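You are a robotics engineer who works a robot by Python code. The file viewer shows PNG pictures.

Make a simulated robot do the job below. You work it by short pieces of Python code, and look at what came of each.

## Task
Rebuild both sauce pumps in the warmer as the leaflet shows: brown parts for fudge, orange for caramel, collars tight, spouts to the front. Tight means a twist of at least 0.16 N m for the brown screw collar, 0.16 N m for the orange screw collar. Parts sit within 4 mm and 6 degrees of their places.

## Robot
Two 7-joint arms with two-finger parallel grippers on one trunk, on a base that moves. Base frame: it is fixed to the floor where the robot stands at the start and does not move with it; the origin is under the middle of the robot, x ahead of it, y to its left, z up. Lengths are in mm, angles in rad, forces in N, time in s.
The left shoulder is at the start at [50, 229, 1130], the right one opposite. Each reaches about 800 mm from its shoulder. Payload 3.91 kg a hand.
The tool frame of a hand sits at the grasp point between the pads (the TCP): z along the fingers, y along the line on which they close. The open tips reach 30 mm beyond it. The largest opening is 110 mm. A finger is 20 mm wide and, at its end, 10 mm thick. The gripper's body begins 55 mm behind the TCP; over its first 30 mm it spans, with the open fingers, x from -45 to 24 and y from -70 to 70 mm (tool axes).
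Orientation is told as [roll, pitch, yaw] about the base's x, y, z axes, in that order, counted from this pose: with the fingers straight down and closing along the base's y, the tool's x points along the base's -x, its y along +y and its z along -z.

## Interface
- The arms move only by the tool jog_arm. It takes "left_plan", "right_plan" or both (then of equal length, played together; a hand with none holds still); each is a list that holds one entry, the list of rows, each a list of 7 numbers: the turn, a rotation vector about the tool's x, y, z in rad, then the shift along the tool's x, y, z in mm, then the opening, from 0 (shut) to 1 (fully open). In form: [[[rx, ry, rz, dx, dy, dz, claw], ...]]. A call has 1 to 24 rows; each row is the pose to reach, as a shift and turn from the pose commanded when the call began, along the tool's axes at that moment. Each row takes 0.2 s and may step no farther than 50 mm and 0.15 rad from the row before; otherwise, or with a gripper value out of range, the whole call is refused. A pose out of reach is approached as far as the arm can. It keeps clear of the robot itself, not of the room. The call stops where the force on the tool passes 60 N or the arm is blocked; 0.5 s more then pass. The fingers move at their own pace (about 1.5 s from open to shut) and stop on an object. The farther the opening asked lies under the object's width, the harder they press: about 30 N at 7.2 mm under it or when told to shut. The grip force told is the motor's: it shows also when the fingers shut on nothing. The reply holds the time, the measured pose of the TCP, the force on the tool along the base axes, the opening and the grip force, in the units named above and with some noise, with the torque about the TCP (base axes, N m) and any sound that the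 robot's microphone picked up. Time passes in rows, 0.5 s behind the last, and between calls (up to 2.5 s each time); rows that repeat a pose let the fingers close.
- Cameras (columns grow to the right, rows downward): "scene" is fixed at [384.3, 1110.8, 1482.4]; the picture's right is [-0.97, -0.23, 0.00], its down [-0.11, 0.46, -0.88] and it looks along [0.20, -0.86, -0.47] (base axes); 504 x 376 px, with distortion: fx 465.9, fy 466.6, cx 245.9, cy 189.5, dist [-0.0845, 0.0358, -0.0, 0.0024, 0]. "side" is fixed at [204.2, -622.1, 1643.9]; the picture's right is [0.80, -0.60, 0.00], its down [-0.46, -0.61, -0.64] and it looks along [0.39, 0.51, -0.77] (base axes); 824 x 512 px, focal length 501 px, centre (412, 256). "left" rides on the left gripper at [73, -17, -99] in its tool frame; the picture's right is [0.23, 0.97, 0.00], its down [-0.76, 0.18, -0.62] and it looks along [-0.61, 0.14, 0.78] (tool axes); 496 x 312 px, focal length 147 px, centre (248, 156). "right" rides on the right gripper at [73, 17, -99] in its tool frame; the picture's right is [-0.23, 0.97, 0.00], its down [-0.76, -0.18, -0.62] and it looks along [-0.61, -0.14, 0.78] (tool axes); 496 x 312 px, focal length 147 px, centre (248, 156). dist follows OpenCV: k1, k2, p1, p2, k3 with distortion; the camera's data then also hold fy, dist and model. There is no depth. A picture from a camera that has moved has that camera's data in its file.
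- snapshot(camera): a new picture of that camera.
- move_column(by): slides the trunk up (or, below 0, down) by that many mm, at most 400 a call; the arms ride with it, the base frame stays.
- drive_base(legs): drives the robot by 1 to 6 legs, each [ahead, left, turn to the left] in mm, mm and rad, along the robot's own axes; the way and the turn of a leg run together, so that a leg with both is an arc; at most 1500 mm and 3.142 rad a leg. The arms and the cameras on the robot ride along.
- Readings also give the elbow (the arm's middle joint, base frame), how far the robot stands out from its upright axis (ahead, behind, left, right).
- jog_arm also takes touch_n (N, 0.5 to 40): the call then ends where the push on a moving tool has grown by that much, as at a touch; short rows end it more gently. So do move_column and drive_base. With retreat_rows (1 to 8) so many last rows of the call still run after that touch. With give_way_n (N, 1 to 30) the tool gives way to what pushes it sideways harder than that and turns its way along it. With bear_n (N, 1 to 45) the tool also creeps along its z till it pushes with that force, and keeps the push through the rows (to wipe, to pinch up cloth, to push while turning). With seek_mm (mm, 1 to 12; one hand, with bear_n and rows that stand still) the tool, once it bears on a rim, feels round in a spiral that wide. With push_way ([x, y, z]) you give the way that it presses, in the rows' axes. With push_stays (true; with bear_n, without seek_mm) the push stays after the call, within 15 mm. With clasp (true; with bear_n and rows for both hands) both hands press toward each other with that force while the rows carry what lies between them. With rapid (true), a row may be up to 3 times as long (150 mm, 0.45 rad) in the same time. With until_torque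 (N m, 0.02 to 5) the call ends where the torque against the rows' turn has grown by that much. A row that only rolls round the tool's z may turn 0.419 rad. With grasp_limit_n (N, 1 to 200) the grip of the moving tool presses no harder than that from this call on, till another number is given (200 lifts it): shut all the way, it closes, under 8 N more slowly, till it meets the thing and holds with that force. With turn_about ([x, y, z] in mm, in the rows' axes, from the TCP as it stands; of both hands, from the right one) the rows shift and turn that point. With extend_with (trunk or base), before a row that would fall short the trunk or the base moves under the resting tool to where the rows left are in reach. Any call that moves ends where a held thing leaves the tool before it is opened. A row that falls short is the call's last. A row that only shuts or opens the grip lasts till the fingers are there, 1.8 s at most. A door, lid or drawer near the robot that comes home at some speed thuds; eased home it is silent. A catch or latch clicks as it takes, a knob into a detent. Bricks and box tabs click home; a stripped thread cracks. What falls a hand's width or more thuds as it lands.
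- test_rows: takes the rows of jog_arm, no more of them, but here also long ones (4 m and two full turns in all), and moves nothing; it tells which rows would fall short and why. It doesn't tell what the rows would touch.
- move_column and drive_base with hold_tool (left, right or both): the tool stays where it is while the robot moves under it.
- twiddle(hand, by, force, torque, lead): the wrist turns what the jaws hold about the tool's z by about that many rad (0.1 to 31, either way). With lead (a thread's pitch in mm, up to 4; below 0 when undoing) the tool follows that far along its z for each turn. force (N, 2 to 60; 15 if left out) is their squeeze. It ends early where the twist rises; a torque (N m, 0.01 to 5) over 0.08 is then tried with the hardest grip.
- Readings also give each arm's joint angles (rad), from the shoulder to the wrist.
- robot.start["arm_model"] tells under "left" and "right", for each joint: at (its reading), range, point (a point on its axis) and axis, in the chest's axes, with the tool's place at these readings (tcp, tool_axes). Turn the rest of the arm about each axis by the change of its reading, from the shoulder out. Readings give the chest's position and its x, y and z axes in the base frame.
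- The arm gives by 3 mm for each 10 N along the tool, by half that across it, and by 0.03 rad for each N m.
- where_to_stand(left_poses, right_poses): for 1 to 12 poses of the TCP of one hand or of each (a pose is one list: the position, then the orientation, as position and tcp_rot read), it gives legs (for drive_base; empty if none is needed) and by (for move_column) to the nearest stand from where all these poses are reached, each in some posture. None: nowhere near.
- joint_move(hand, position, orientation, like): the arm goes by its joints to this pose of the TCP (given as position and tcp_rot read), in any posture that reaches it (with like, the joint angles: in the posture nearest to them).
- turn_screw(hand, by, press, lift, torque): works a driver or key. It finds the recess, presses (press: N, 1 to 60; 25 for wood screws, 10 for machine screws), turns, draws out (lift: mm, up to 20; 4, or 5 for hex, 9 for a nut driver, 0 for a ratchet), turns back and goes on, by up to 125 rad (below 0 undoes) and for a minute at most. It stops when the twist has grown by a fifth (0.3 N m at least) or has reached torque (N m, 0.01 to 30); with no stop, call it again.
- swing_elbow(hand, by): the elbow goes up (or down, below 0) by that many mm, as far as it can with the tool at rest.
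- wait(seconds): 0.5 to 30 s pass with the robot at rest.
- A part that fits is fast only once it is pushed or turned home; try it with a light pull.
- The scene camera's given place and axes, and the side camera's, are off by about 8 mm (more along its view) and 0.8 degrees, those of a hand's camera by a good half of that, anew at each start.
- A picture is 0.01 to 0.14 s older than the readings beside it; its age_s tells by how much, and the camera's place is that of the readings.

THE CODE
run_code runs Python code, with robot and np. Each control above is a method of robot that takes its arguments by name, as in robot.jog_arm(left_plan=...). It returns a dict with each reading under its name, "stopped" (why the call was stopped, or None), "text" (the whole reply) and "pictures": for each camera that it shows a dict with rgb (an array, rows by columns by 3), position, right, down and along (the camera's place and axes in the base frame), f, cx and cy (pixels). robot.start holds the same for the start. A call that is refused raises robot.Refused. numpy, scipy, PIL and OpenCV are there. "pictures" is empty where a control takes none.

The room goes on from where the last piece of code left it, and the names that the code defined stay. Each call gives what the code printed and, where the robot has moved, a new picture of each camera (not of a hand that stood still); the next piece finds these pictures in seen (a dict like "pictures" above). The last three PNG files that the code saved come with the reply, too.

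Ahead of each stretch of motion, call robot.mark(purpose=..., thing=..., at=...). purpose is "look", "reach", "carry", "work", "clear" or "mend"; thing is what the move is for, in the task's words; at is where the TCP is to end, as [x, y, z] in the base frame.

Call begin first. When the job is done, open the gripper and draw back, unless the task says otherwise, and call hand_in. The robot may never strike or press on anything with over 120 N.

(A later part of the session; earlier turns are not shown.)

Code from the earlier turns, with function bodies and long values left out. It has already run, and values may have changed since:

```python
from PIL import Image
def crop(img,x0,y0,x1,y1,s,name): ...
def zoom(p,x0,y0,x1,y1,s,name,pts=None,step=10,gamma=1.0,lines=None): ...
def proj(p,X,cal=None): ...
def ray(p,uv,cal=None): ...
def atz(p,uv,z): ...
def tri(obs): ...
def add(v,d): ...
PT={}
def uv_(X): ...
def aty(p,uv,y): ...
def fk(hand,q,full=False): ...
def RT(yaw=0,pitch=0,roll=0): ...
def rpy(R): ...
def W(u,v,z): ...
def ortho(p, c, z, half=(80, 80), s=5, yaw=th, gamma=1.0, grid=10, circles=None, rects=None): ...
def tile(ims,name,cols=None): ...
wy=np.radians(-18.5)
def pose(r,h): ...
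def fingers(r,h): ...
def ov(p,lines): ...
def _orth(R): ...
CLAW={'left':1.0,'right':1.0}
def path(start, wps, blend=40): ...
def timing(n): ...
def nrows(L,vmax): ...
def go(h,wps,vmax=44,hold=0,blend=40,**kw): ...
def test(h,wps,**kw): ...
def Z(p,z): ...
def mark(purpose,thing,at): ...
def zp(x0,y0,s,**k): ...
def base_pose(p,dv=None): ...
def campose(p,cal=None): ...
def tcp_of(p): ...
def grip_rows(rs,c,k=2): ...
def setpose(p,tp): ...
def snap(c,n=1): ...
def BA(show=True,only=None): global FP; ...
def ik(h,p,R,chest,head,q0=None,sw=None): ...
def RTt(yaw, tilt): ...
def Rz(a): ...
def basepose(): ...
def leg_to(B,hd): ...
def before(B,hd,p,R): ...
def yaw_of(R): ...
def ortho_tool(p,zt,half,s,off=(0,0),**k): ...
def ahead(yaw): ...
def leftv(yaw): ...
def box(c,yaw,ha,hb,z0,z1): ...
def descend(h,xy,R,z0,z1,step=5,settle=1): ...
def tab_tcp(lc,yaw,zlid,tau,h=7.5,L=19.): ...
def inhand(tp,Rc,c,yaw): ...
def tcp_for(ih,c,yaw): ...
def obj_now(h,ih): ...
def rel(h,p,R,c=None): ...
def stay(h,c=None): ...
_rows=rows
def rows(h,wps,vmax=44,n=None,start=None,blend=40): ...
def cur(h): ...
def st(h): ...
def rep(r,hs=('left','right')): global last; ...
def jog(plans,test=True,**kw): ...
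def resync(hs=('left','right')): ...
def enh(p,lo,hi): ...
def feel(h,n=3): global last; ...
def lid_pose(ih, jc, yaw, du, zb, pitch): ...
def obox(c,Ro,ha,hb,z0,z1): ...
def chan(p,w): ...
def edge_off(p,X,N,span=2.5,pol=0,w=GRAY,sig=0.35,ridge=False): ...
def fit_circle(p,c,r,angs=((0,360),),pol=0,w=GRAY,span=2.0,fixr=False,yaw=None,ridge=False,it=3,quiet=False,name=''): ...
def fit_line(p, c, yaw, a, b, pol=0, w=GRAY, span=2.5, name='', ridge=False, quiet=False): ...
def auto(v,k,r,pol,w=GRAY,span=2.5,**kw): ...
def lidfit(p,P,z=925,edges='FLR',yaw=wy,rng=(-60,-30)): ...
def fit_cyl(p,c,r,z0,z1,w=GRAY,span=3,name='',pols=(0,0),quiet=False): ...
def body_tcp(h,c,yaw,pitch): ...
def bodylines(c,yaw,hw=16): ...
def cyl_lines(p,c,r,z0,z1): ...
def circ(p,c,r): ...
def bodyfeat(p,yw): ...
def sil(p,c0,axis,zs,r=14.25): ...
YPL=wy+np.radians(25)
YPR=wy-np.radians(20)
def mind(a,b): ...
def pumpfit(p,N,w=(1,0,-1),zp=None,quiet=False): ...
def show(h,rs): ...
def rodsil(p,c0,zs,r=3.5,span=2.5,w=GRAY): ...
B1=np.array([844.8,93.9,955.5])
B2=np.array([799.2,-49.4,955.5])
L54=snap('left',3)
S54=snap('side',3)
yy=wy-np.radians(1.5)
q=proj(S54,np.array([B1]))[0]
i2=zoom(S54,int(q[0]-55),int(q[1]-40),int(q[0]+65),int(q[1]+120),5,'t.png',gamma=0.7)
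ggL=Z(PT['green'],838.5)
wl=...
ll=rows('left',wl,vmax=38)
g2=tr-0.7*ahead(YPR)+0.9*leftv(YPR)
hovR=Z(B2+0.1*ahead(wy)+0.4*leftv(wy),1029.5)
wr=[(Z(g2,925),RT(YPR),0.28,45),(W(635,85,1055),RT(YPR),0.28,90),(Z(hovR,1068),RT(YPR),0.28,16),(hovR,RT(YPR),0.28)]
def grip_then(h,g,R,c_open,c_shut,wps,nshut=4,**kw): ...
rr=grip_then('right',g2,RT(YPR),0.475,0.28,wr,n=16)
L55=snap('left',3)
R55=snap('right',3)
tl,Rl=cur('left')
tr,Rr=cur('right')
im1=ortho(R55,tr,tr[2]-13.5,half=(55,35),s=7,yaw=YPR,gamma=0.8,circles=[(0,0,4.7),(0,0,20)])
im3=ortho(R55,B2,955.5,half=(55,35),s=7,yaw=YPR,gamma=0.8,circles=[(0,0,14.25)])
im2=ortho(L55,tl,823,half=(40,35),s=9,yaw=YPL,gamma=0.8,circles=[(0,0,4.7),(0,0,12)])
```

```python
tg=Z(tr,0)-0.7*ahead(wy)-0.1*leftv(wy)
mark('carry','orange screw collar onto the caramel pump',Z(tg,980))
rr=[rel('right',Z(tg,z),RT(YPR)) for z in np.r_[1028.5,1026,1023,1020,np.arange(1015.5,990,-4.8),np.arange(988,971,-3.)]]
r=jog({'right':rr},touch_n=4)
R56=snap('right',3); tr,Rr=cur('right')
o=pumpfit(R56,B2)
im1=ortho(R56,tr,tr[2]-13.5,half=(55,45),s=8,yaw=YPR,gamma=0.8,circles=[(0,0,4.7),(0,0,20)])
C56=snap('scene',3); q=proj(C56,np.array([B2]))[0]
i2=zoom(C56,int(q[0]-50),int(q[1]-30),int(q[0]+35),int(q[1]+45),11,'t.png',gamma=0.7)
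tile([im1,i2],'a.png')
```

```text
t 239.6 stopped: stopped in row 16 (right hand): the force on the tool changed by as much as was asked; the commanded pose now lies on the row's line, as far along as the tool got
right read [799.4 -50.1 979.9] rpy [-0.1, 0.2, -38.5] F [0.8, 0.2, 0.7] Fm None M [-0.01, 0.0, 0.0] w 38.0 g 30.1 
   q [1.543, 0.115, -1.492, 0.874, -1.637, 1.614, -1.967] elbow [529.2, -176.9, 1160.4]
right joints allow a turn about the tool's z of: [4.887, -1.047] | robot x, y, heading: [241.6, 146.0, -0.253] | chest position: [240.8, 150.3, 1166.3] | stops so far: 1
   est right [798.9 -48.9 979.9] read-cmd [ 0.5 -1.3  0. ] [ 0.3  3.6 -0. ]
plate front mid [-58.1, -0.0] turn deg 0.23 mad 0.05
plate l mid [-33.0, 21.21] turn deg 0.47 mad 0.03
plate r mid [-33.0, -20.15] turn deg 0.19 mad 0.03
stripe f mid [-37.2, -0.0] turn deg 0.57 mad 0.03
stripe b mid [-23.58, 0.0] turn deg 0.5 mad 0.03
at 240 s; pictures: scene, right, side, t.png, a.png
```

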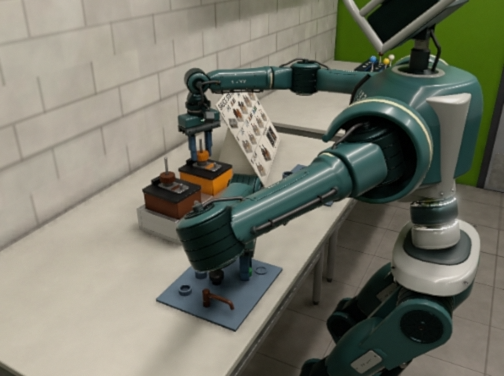

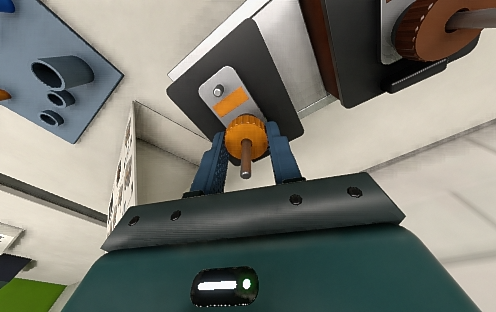

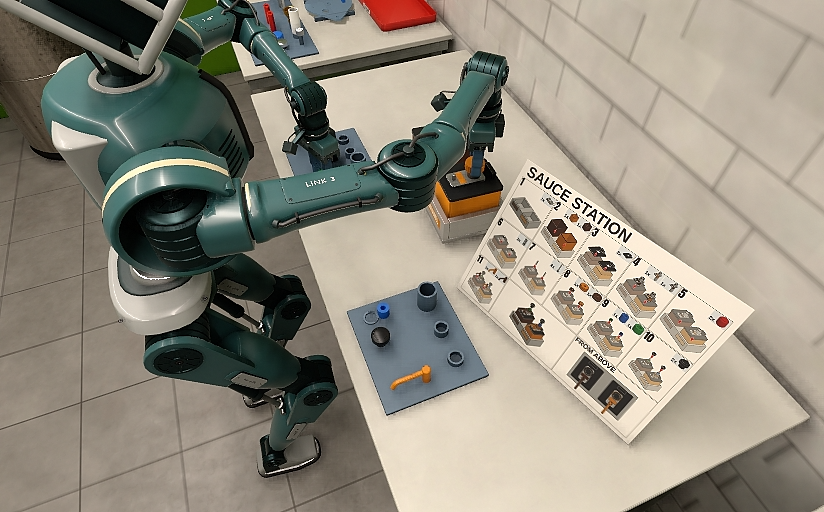

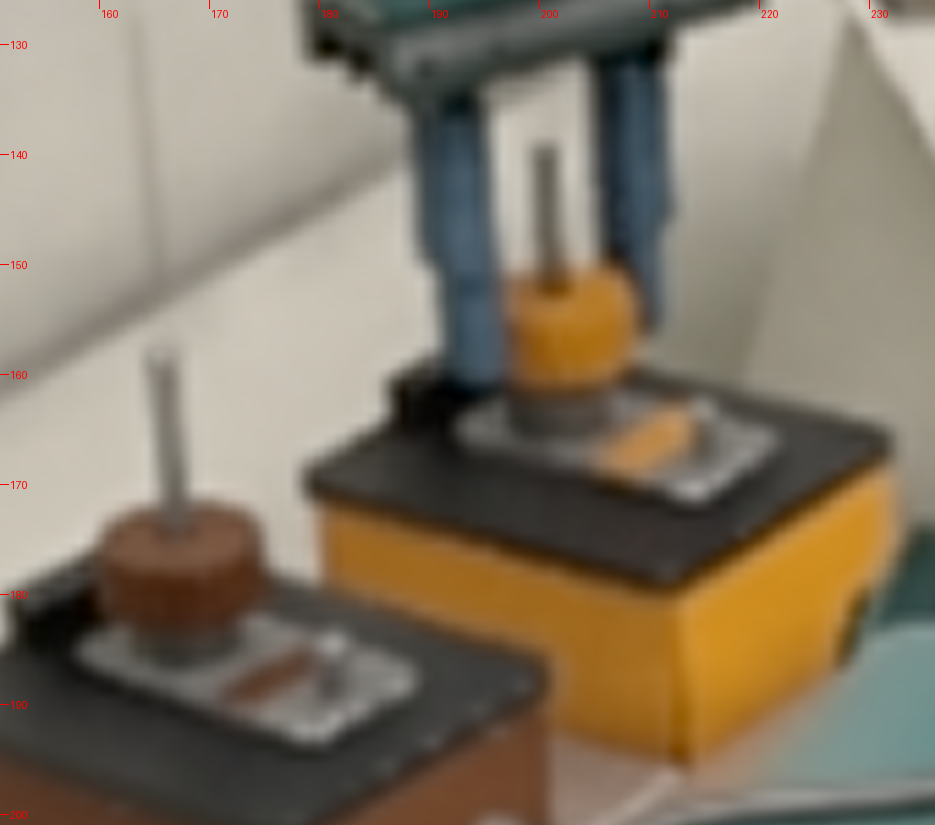

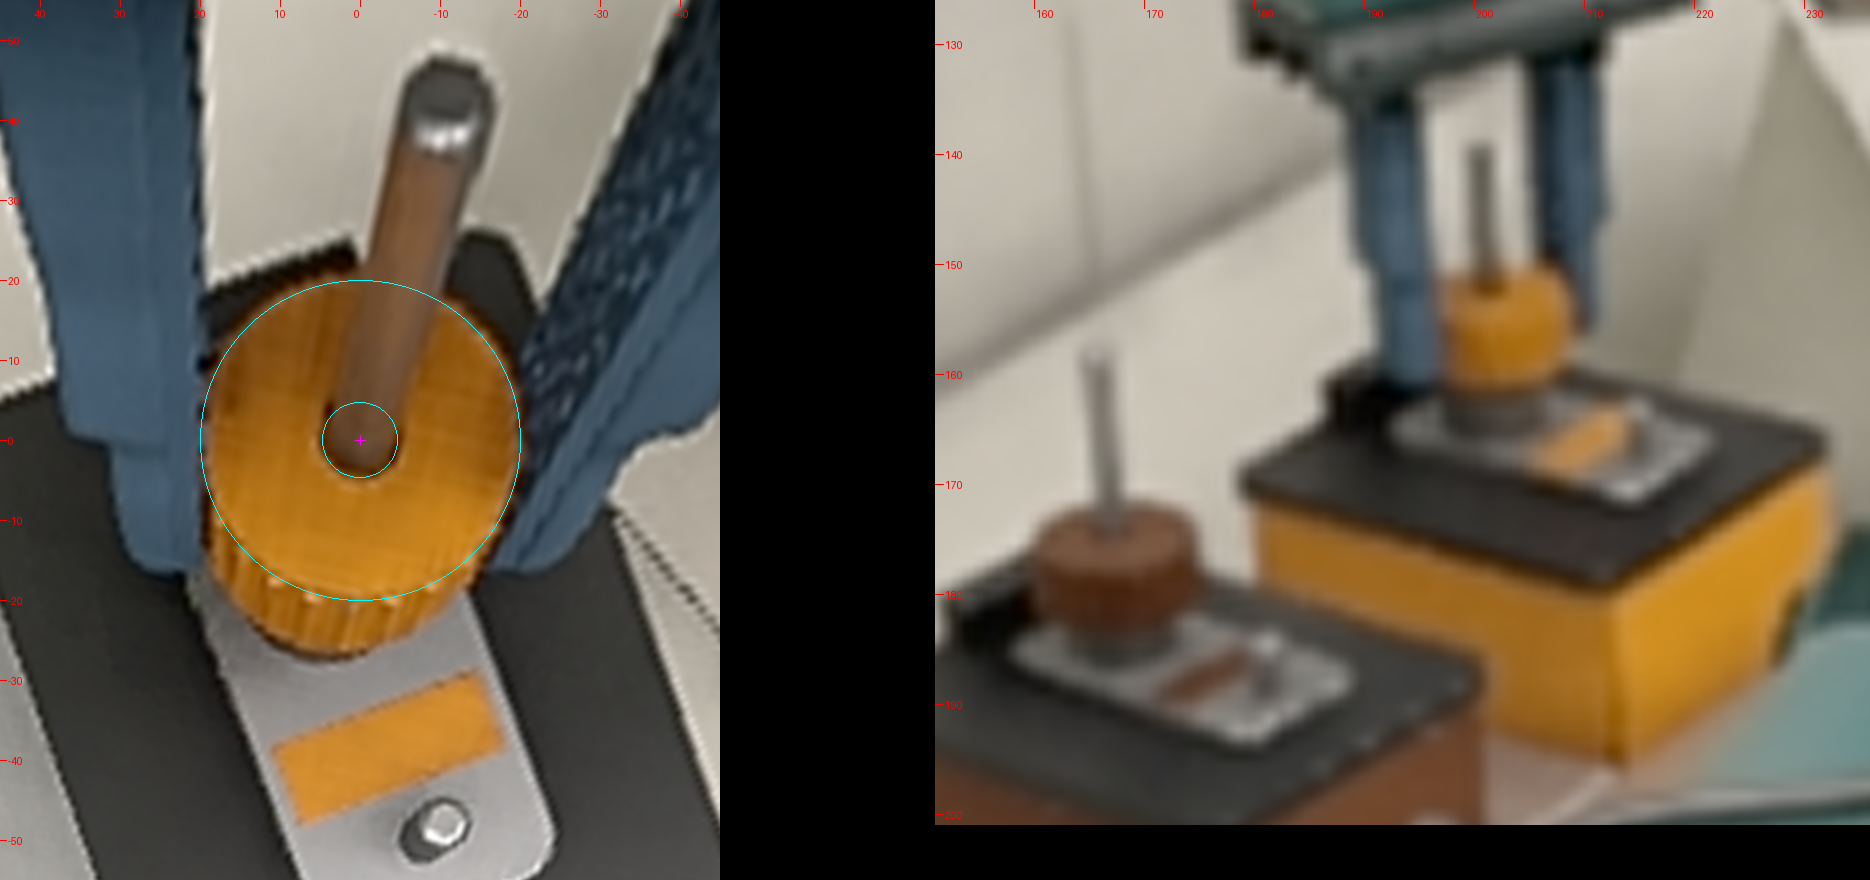

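```python
mark('work','orange screw collar: screw it tight',Z(tr,974))
r=robot.twiddle(hand='right',by=24,force=15,torque=0.25,lead=3)
print(r['text'][-200:])
rep(r,('right',)); resync(['right']); CLAW['right']=r['right_gripper_width']/110
R57=snap('right',3); tr,Rr=cur('right')
im1=ortho(R57,B2,925,half=(100,110),s=4,yaw=wy,gamma=0.7,rects=[(-15,0,59,52)])
C57=snap('scene',3); q=proj(C57,np.array([B2]))[0]
i2=zoom(C57,int(q[0]-50),int(q[1]-30),int(q[0]+35),int(q[1]+45),11,'t.png',gamma=0.7)
tile([im1,i2],'a.png')
```

```text
0.2, 1166.4]
chest axes: [[0.9682, -0.2503, 0.0], [0.2503, 0.9682, 0.0], [0.0, 0.0, 1.0]]
stops so far: 1
fingers rolled: 19.042
strokes: 8
stopped: the twist at the wrist rose to the torque asked for
t 308.2 stopped: the twist at the wrist rose to the torque asked for
right read [798.5 -48.8 975.3] rpy [-0.6, -0.6, -175.1] F [-0.9, 0.3, 0.3] Fm [-0.2, -0.19, 0.07] M [-0.02, 0.01, -0.01] w 59.5 g 0.0 
   q [1.55, 0.117, -1.531, 0.873, -1.595, 1.59, 0.419] elbow [526.6, -177.4, 1161.9]
robot x, y, heading: [241.6, 146.0, -0.253] | chest position: [240.8, 150.2, 1166.4] | stops so far: 1 | fingers rolled: 19.042 | strokes: 8
at 308 s; pictures: scene, right, side, t.png, a.png
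```

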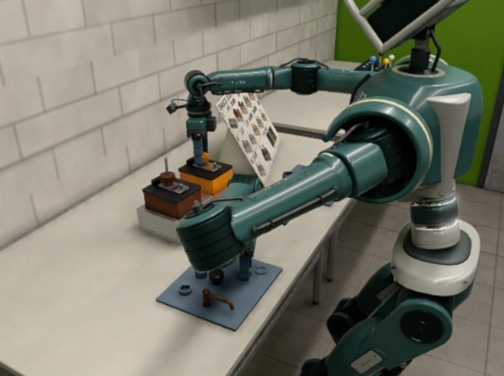

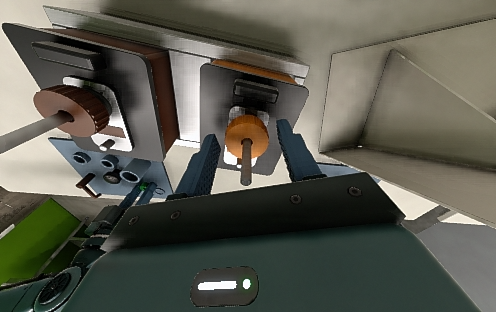

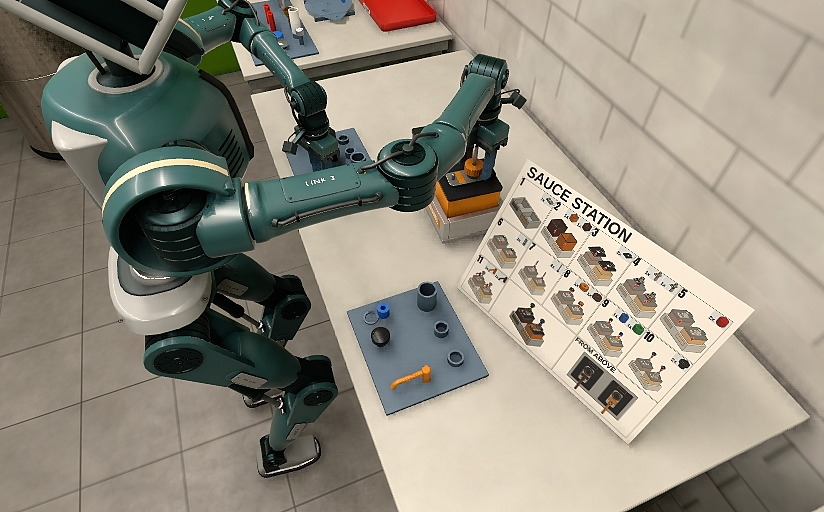

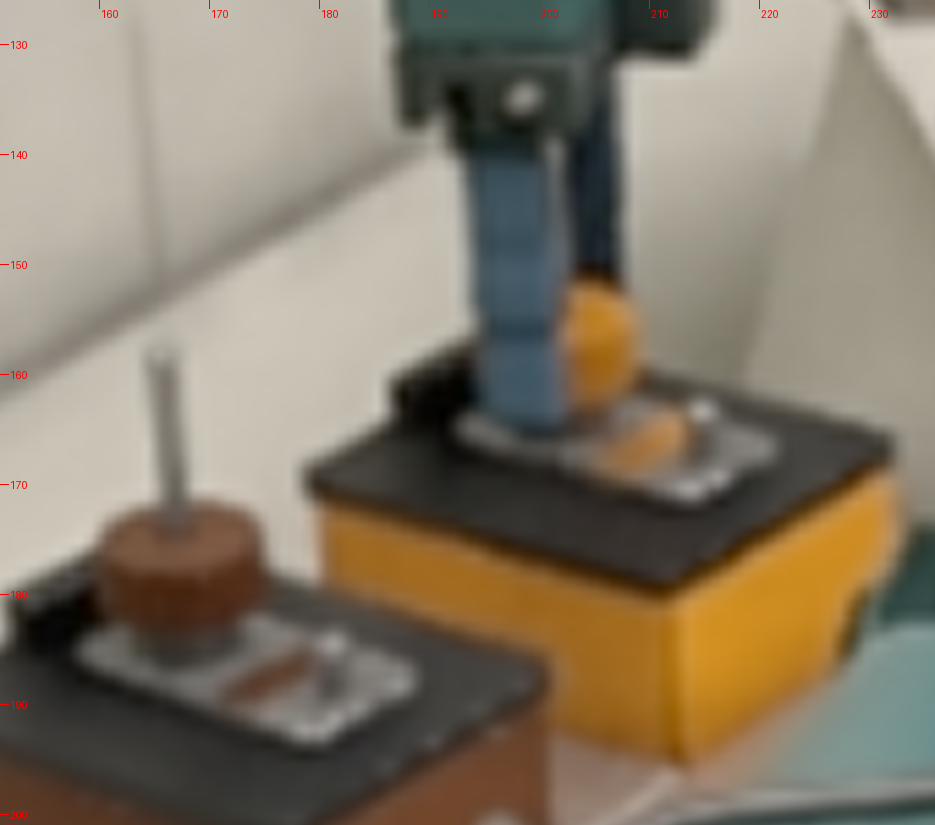

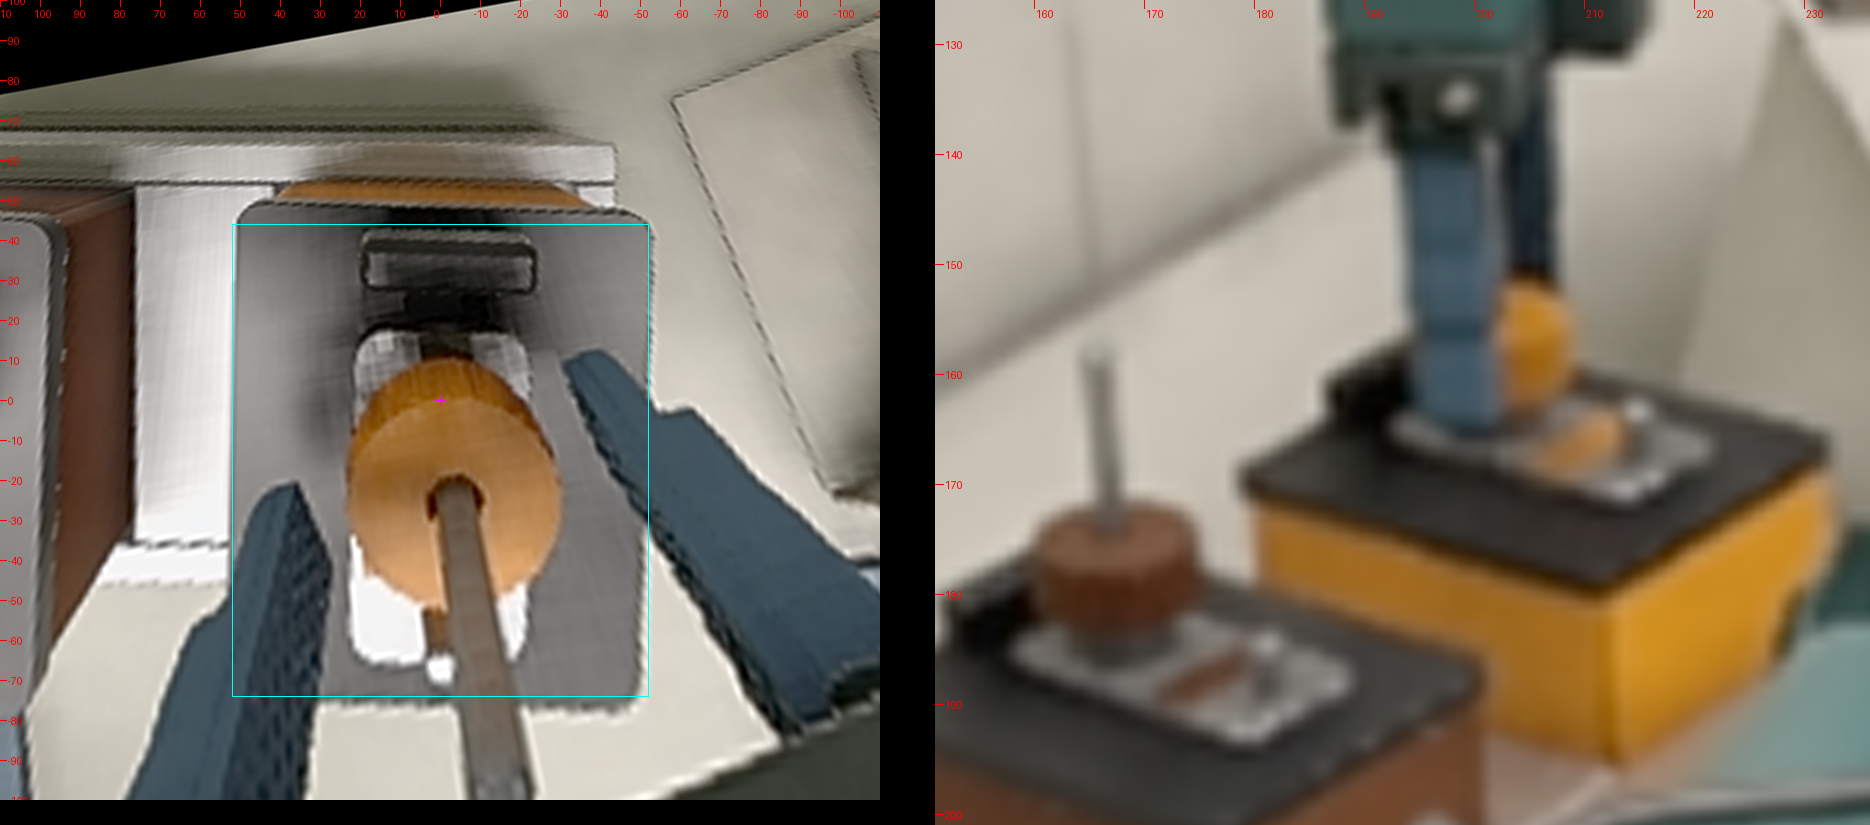

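```python
for z in (959,961,963):
    fit_circle(R57,Z(B2,z),20,pol=0,w=(1,0,-1),angs=((-40,140),(220,320)),yaw=wy,name='orange top z%d'%z)
c2,_=fit_circle(R57,Z(B2,961),20,pol=0,w=(1,0,-1),angs=((-40,140),(220,320)),yaw=wy,name='orange top',fixr=True)
rodsil(R57,c2,[970,980,990,998])
c1,_=fit_circle(L54,Z(B1+2*leftv(wy),961),20,pol=0,w=(1,0,-1),angs=((10,70),(110,170),(190,350)),yaw=wy,name='brown top',fixr=True)
rodsil(L54,c1,[970,980,990,998])
c1b,_=fit_circle(R55,Z(B1,961),20,pol=0,w=(1,0,-1),angs=((-60,30),(90,150)),yaw=wy,name='brown top from R55',fixr=True,span=3)
rodsil(R55,c1b,[975,985,992,998])
i1=ortho(R57,B2,961,half=(35,35),s=9,yaw=wy,gamma=0.7,circles=[(0,0,20)])
i2=ortho(R57,B1,961,half=(35,35),s=9,yaw=wy,gamma=0.7,circles=[(0,0,20)])
i3=ortho(R55,B1,961,half=(35,35),s=9,yaw=wy,gamma=0.7,circles=[(0,0,20)])
tile([i1,i2,i3],'a.png')
```

```text
orange top z959 centre [797.16, -48.7, 959.0] shift(u,v) [-2.16, 0.01] r 20.65 mad 0.23 n 43 / 70
orange top z961 centre [798.39, -48.91, 961.0] shift(u,v) [-0.92, 0.21] r 20.28 mad 0.2 n 43 / 70
orange top z963 centre [799.72, -49.12, 963.0] shift(u,v) [0.4, 0.43] r 19.93 mad 0.18 n 43 / 70
orange top centre [797.94, -48.88, 961.0] shift(u,v) [-1.36, 0.09] r 20 mad 0.22 n 41 / 70
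n (Uw,Tw) [ 0.2 -1. ]
[[970.  980.  990.  998. ]
 [  0.    0.1   0.1   0.1]
 [  7.8   7.7   7.7   8.1]]
brown top centre [844.55, 95.11, 961.0] shift(u,v) [-0.62, -0.93] r 20 mad 0.12 n 67 / 70
n (Uw,Tw) [-1.  0.]
[[970.  980.  990.  998. ]
 [ -0.3  -0.6  -0.1  -0.1]
 [  6.4   7.    7.3   7.7]]
brown top from R55 centre [844.91, 93.56, 961.0] shift(u,v) [0.21, -0.29] r 20 mad 0.1 n 30 / 38
n (Uw,Tw) [-0.9  0.5]
[[975.  985.  992.  998. ]
 [  0.5   0.4   0.5   0.5]
 [  7.9   8.2   7.9   7.9]]
at 308 s; pictures: a.png
```

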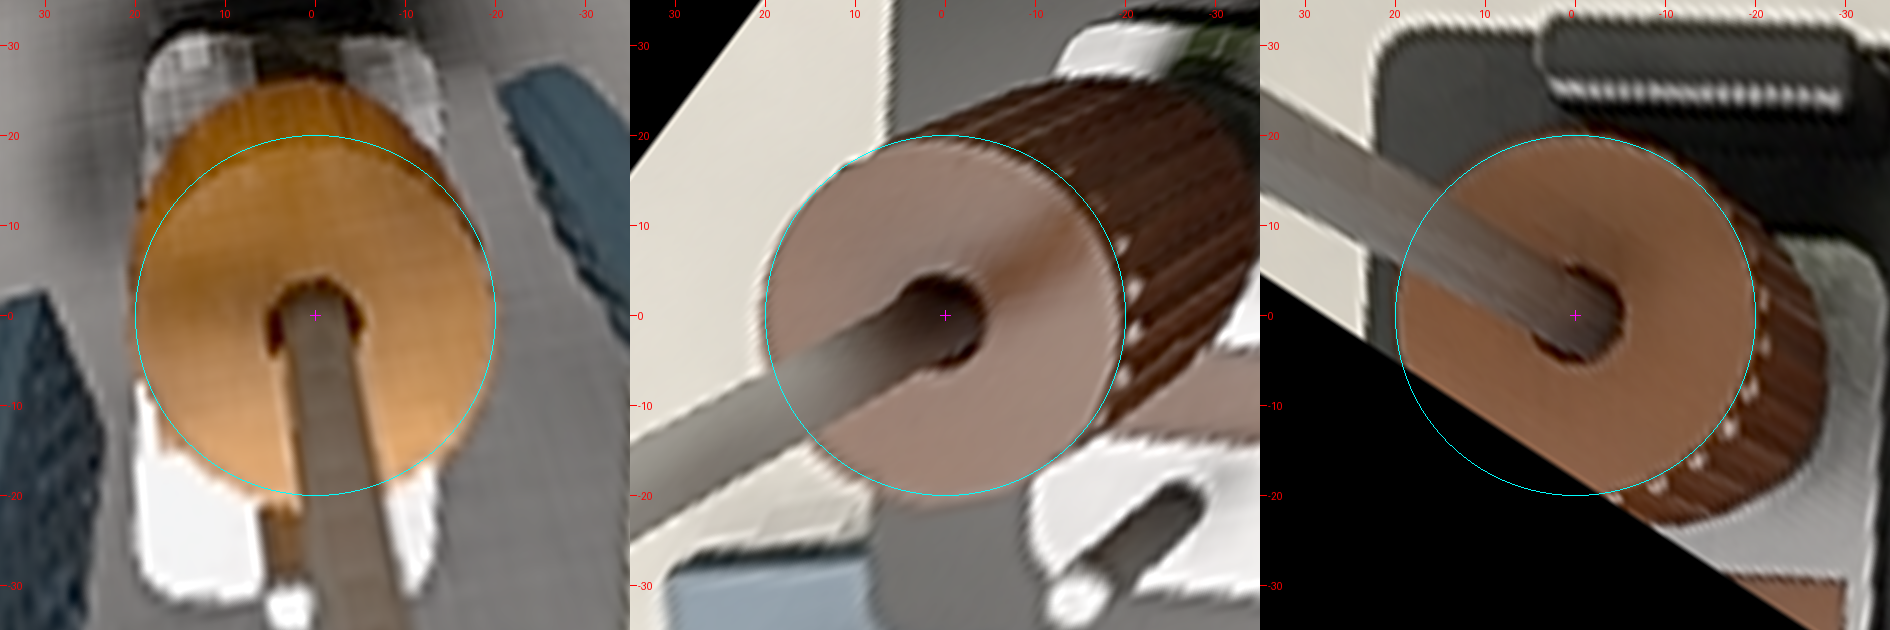

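```python
tl,Rl=cur('left'); tr,Rr=cur('right')
B1=np.array([844.6,94.3,955.5]); B2=np.array([798.7,-49.1,955.5])
gbR=Z(PT['blue'],842.5); YB=np.radians(-70)
wr=[(Z(tr,1060),RT(np.radians(-158)),0.50,18),(W(650,95,1005),RT(np.radians(-115)),0.33,80),(Z(gbR,895),RT(np.radians(-78)),0.33,25),(gbR,RT(YB),0.33)]
rr=rows('right',wr,n=20)
g1=tl-1.2*ahead(YPL)+1.4*leftv(YPL)
hovL=Z(B1+0.2*ahead(YPL),1043.5)
wl=[(Z(g1,925),RT(YPL),0.12,45),(Z(g1+0.6*(B1-g1),1058),RT(YPL),0.12,70),(Z(hovL,1070),RT(YPL),0.12,16),(hovL,RT(YPL),0.12)]
ll=grip_then('left',g1,RT(YPL),0.33,0.12,wl,n=16)
print(len(ll),len(rr)); print(mind(ll,rr)); show('left',ll); show('right',rr)
a=np.array(rr); print(np.round(np.linalg.norm(np.diff(np.r_[np.zeros((1,3)),a[:,:3]],axis=0),axis=1),3))
```

```text
21 20
[380. 380. 380. 379. 373. 366. 360. 355. 342. 326. 313. 310. 316. 332. 354. 383. 413. 429. 438. 439. 439.]
left
[[ 502  502  502  502  502  502  502  503  515  537  563  588  614  641  669  699  730  762  788  792  792]
 [ 413  413  413  413  413  413  413  412  408  400  391  381  372  363  353  342  331  319  310  308  308]
 [ 839  839  839  839  839  847  866  896  928  952  971  991 1011 1030 1046 1057 1063 1067 1066 1050 1044]]
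right
[[ 784  784  784  782  767  747  728  709  690  670  649  627  604  581  558  534  513  508  508  508]
 [ 158  158  158  157  150  141  132  123  114  103   90   74   56   36   16   -4  -21  -26  -26  -26]
 [ 982 1000 1027 1054 1053 1045 1037 1029 1021 1012 1000  986  970  952  934  916  895  867  849  842]]
[0.  0.1 0.1 0.1 0.1 0.1 0.1 0.1 0.1 0.1 0.1 0.1 0.1 0.1 0.1 0.1 0.1 0.1 0.  0. ]
at 308 s; pictures: none, as the robot has not moved
```

```python
mark('carry','green gauge ring to the fudge pump (right hand reaches for the blue gauge ring)',hovL)
r=jog({'left':ll+[ll[-1]],'right':rr+[rr[-1]]})
L58=snap('left',3); R58=snap('right',3)
tl,Rl=cur('left'); tr,Rr=cur('right')
c1,_=fit_circle(L58,Z(B1,961),20,pol=0,w=(1,0,-1),angs=((60,130),(230,300)),yaw=YPL,name='brown top',span=3)
c1h,_=fit_circle(L58,Z(B1,961),5,pol=1,w=(1,0,0),angs=((100,260),),yaw=YPL,name='brown hole',span=2.5,fixr=True)
rodsil(L58,c1,[968,975,982])
cg,_=fit_circle(L58,Z(tl,tl[2]-15.8),4.7,pol=1,w=(0,1,0),yaw=YPL,name='green hole',span=2)
cg2,_=fit_circle(L58,Z(tl,tl[2]-15.8),12,pol=-1,w=(-1,2,-1),angs=((-50,50),),yaw=YPL,name='green back',span=2,fixr=True)
cbl,_=fit_circle(R58,Z(tr,830.5),4.7,pol=1,w=(0,0,1),yaw=YB,name='blue hole',span=3)
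im1=ortho(L58,tl,tl[2]-15.8,half=(55,30),s=8,yaw=YPL,gamma=0.8,circles=[(0,0,4.7),(0,0,12)])
im3=ortho(L58,B1,961,half=(55,35),s=8,yaw=YPL,gamma=0.7,circles=[(0,0,20),(0,0,5)])
im2=ortho(R58,tr,830.5,half=(45,35),s=9,yaw=YB,gamma=0.8,circles=[(0,0,4.7),(0,0,12)])
tile([im1,im3,im2],'a.png')
```

```text
t 313.0 stopped: None
left read [ 846.2   95.4 1045.2] rpy [0.1, -0.1, 6.8] F [0.1, 0.2, 0.2] Fm None M [-0.01, 0.0, -0.01] w 21.7 g 24.3 
   q [1.656, 0.202, -1.48, 0.887, -1.576, 1.707, -2.084] elbow [653.6, 324.8, 1192.5]
right read [ 483.6 -152.4  842.2] rpy [-0.2, 0.2, -69.9] F [-0.8, 1.1, 7.0] Fm None M [0.0, 0.16, -0.02] w 35.8 g 0.1 
   q [1.248, 1.112, -1.738, 2.267, -1.976, 1.323, -0.956] elbow [303.8, -383.3, 1112.7]
left joints allow a turn about the tool's z of: [0.873, -5.061] | right joints allow a turn about the tool's z of: [4.014, -2.094] | robot x, y, heading: [241.6, 146.0, -0.253] | chest position: [238.9, 150.1, 1166.0] | stops so far: 1
   est left [ 845.    94.5 1043.8] read-cmd [1.4 1.1 1.7] [ 1.1 -0.9  4.6]
   est right [ 483.8 -155.5  842.5] read-cmd [-0.2  3.6 -0.3] [2.4 5.1 1.7]
brown top centre [845.16, 93.61, 961.0] shift(u,v) [0.48, -0.75] r 20.38 mad 0.1 n 36 / 36
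brown hole centre [844.6, 93.97, 961.0] shift(u,v) [-0.04, -0.33] r 5 mad 0.09 n 37 / 40
n (Uw,Tw) [-0.6  0.8]
[[968.  975.  982. ]
 [ -1.1   1.6   1. ]
 [  8.5   5.9   4. ]]
green hole centre [844.83, 94.55, 1027.96] shift(u,v) [-0.17, 0.09] r 4.73 mad 0.1 n 88 / 90
green back centre [844.41, 94.74, 1027.96] shift(u,v) [-0.57, 0.32] r 12 mad 0.1 n 25 / 25
blue hole centre [484.36, -157.44, 830.5] shift(u,v) [2.04, -0.15] r 3.12 mad 0.32 n 84 / 90
at 313 s; pictures: scene, right, left, side, a.png
```

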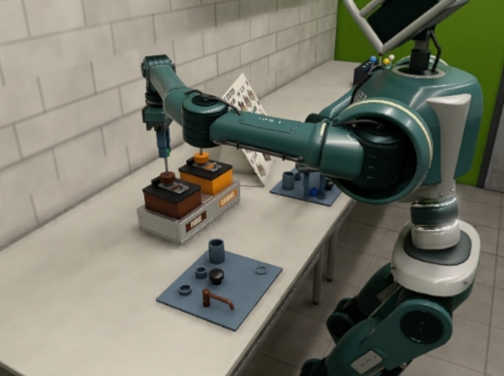

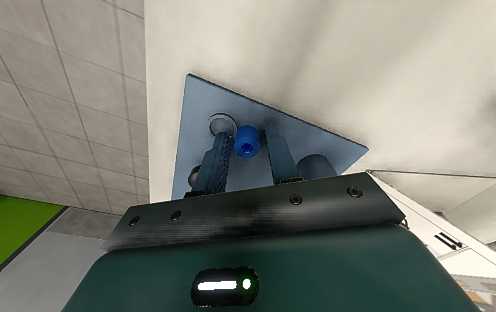

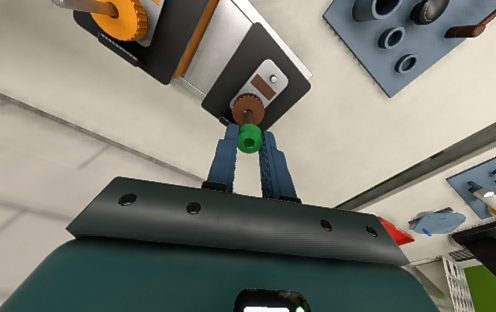

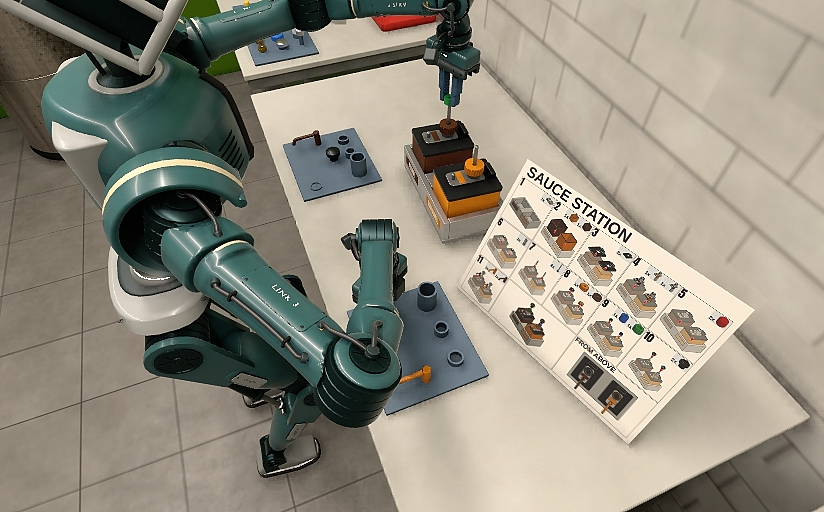

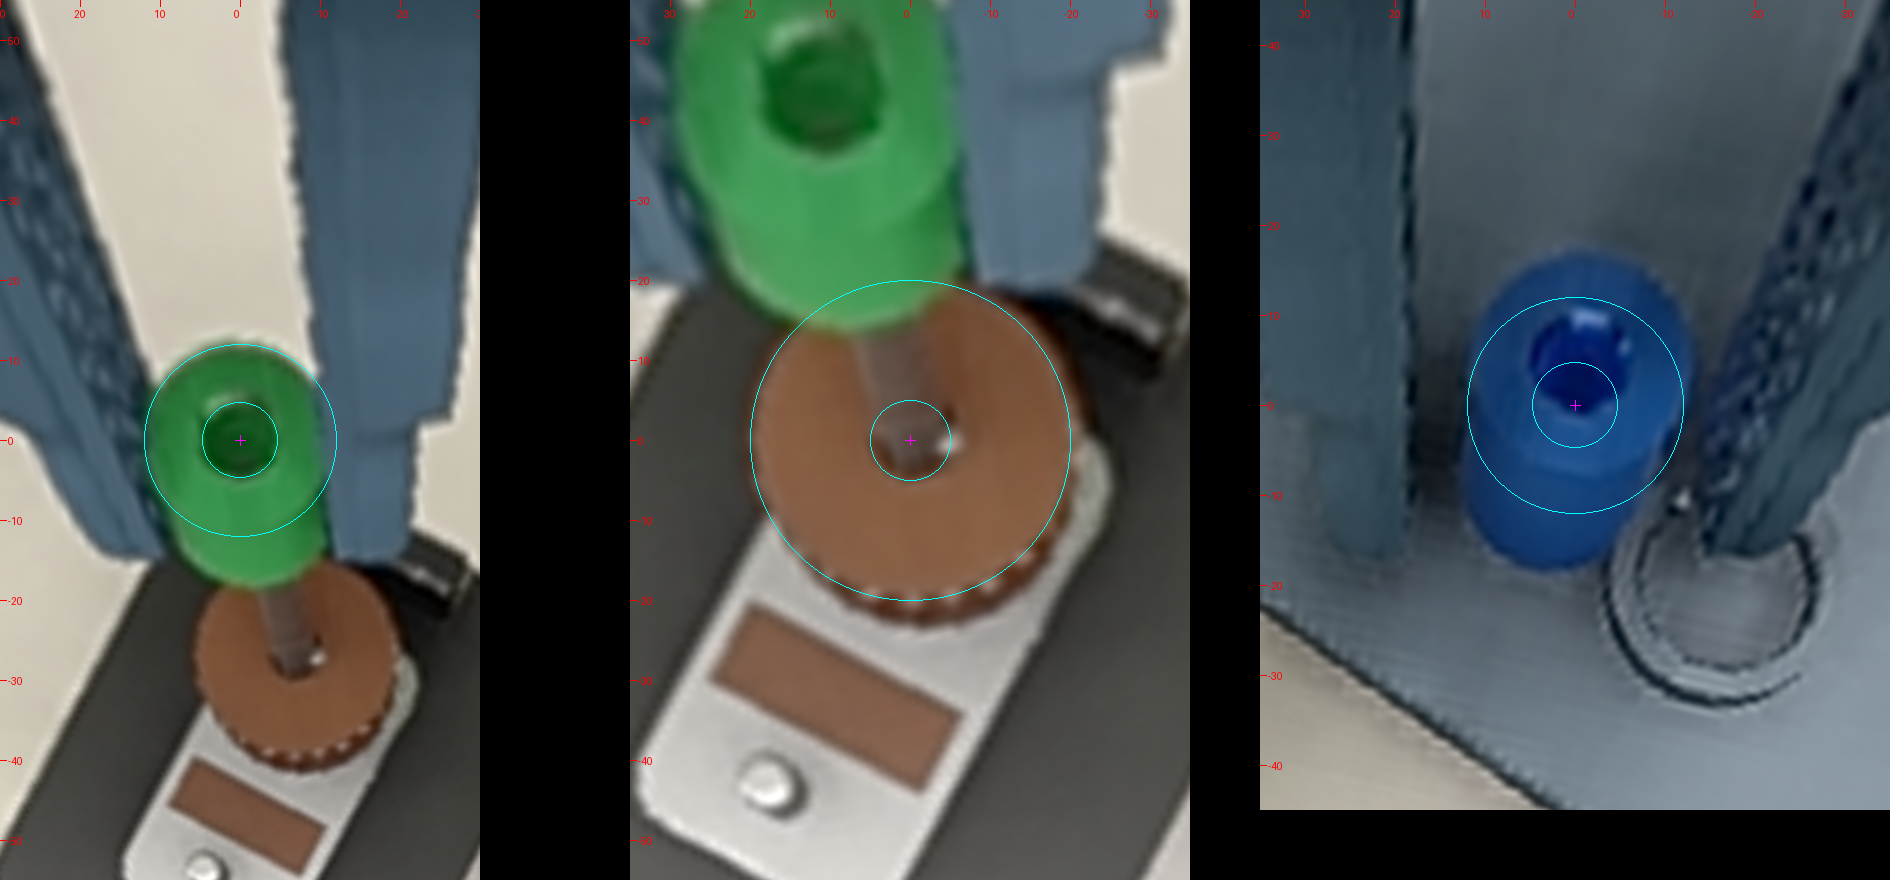

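```python
g2=tr+4.0*ahead(YB)-0.3*leftv(YB)+[0,0,3.5]
mark('reach','blue gauge ring (left hand lines the green ring up with the rod)',g2)
rr=[rel('right',tr+[0,0,3.5],RT(YB),0.33),rel('right',g2,RT(YB),0.33)]+[rel('right',g2,RT(YB),0.12)]*4
tg=Z(tl,0)-0.5*ahead(wy)-0.6*leftv(wy)
ll=[rel('left',Z(tg,z),RT(YPL)) for z in (1043,1042,1041,1040,1040,1040)]
r=jog({'left':ll,'right':rr})
L59=snap('left',3); R59=snap('right',3)
tl,Rl=cur('left'); tr,Rr=cur('right')
c1,_=fit_circle(L59,Z(B1,961),20,pol=0,w=(1,0,-1),angs=((60,130),(230,300)),yaw=YPL,name='brown top',span=3)
c1h,_=fit_circle(L59,Z(B1,961),5,pol=1,w=(1,0,0),angs=((100,260),),yaw=YPL,name='brown hole',span=2.5,fixr=True)
cg,_=fit_circle(L59,Z(tl,tl[2]-15.8),4.7,pol=1,w=(0,1,0),yaw=YPL,name='green hole',span=2)
cbl,_=fit_circle(R59,Z(tr,830.5),12,pol=-1,w=(-1,0,1),angs=((-50,50),),yaw=YB,name='blue back',span=3,fixr=True)
im3=ortho(L59,B1,961,half=(55,35),s=8,yaw=YPL,gamma=0.7,circles=[(0,0,20),(0,0,5)])
im2=ortho(R59,tr,830.5,half=(45,35),s=9,yaw=YB,gamma=0.8,circles=[(0,0,4.7),(0,0,12)])
tile([im3,im2],'a.png')
```

```text
t 315.0 stopped: None
left read [ 845.4   95.4 1041.4] rpy [0.1, -0.1, 6.8] F [1.4, 0.3, 0.0] Fm [0.41, 0.23, -0.21] M [0.0, 0.0, -0.01] w 21.7 g 23.7 
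   q [1.653, 0.195, -1.482, 0.876, -1.578, 1.702, -2.089] elbow [656.2, 320.1, 1192.1]
right read [ 483.  -157.7  844.2] rpy [0.2, 0.1, -70.1] F [1.4, 0.1, 0.6] Fm [0.66, -0.39, 0.2] M [-0.04, -0.03, 0.01] w 21.7 g 27.5 
   q [1.251, 1.127, -1.733, 2.269, -1.976, 1.318, -0.967] elbow [302.1, -384.1, 1116.2]
left joints allow a turn about the tool's z of: [0.873, -5.061] | right joints allow a turn about the tool's z of: [4.014, -2.094] | robot x, y, heading: [241.6, 146.0, -0.253] | chest position: [239.2, 149.6, 1166.0] | stops so far: 1
   est left [ 844.3   94.1 1040. ] read-cmd [1.1 1.3 1.4] [ 1.1 -0.9  4.6]
   est right [ 484.9 -159.3  846. ] read-cmd [-1.9  1.6 -1.8] [ 2.9 -2.1 -1.3]
brown top centre [842.49, 94.46, 961.0] shift(u,v) [-2.08, 0.4] r 20.37 mad 0.11 n 36 / 36
brown hole centre [842.35, 94.08, 961.0] shift(u,v) [-2.26, 0.04] r 5 mad 0.19 n 40 / 40
green hole centre [844.16, 94.14, 1024.2] shift(u,v) [-0.17, 0.08] r 4.74 mad 0.11 n 88 / 90
blue back centre [484.68, -160.35, 830.5] shift(u,v) [0.88, -0.54] r 12 mad 0.09 n 25 / 25
at 315 s; pictures: scene, right, left, side, a.png
```

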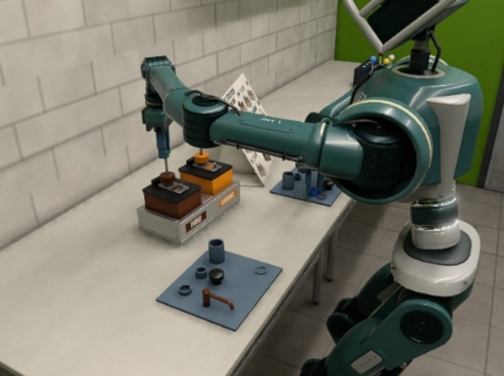

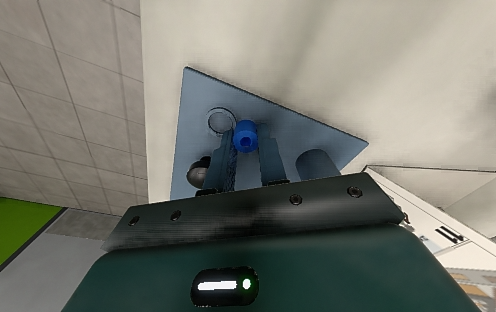

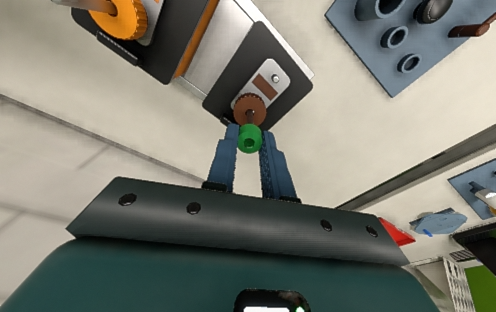

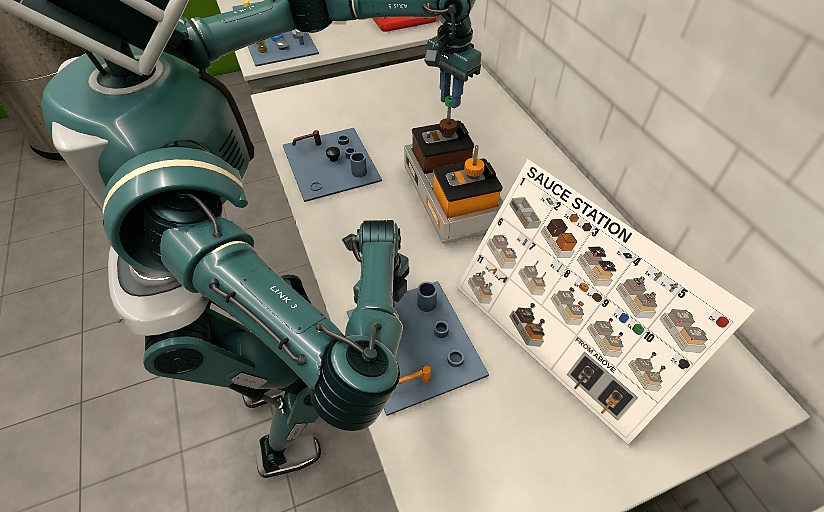

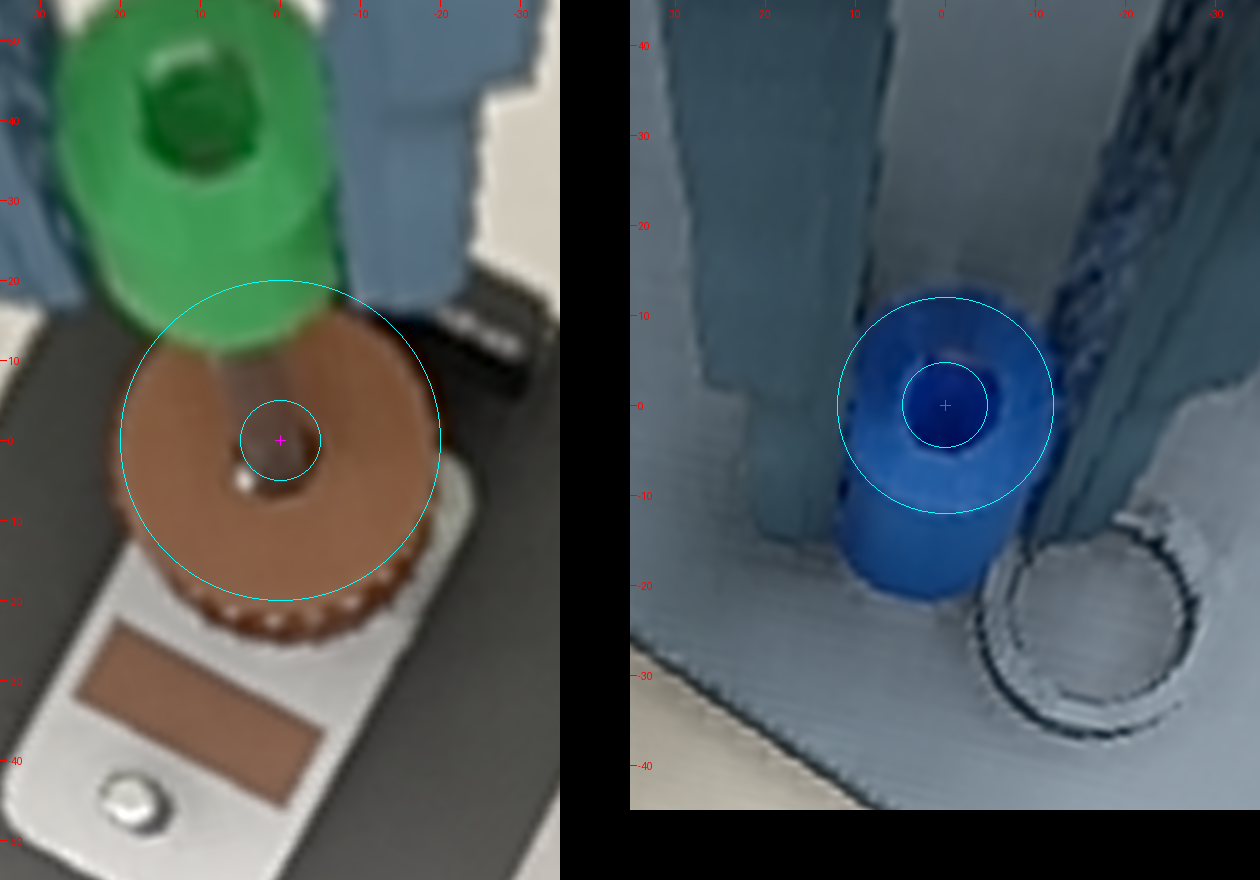

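```python
tg=Z(tl,0)-1.3*ahead(YPL)+0.1*leftv(YPL)
mark('carry','green gauge ring onto the fudge rod',Z(tg,991.5))
ll=[rel('left',Z(tg,z),RT(YPL)) for z in np.r_[1039.5,1038,1036,1033,np.arange(1029,997,-4.8),np.arange(996,986,-3.)]]
r=jog({'left':ll},touch_n=3)
L60=snap('left',3); tl,Rl=cur('left')
im1=ortho(L60,tl,tl[2]-15.8,half=(55,45),s=8,yaw=YPL,gamma=0.8,circles=[(0,0,4.7),(0,0,12)])
S60=snap('side',3); q=proj(S60,np.array([B1]))[0]
i2=zoom(S60,int(q[0]-35),int(q[1]-45),int(q[0]+45),int(q[1]+35),11,'t.png',gamma=0.7)
tile([im1,i2],'a.png')
```

```text
t 318.9 stopped: stopped in row 15 (left hand): the force on the tool changed by as much as was asked; the commanded pose now lies on the row's line, as far along as the tool got
left read [842.9  94.5 991. ] rpy [0.1, -0.1, 6.8] F [0.0, 0.0, -0.2] Fm None M [-0.01, 0.01, -0.02] w 21.7 g 24.4 
   q [1.573, 0.213, -1.508, 0.92, -1.609, 1.62, -2.065] elbow [655.6, 327.7, 1167.6]
left joints allow a turn about the tool's z of: [0.873, -5.061] | robot x, y, heading: [241.6, 146.0, -0.253] | chest position: [239.1, 149.7, 1165.9] | stops so far: 1
   est left [843.   94.1 991. ] read-cmd [-0.1  0.5  0. ] [ 1.1 -0.9  4.6]
at 319 s; pictures: scene, left, side, t.png, a.png
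```

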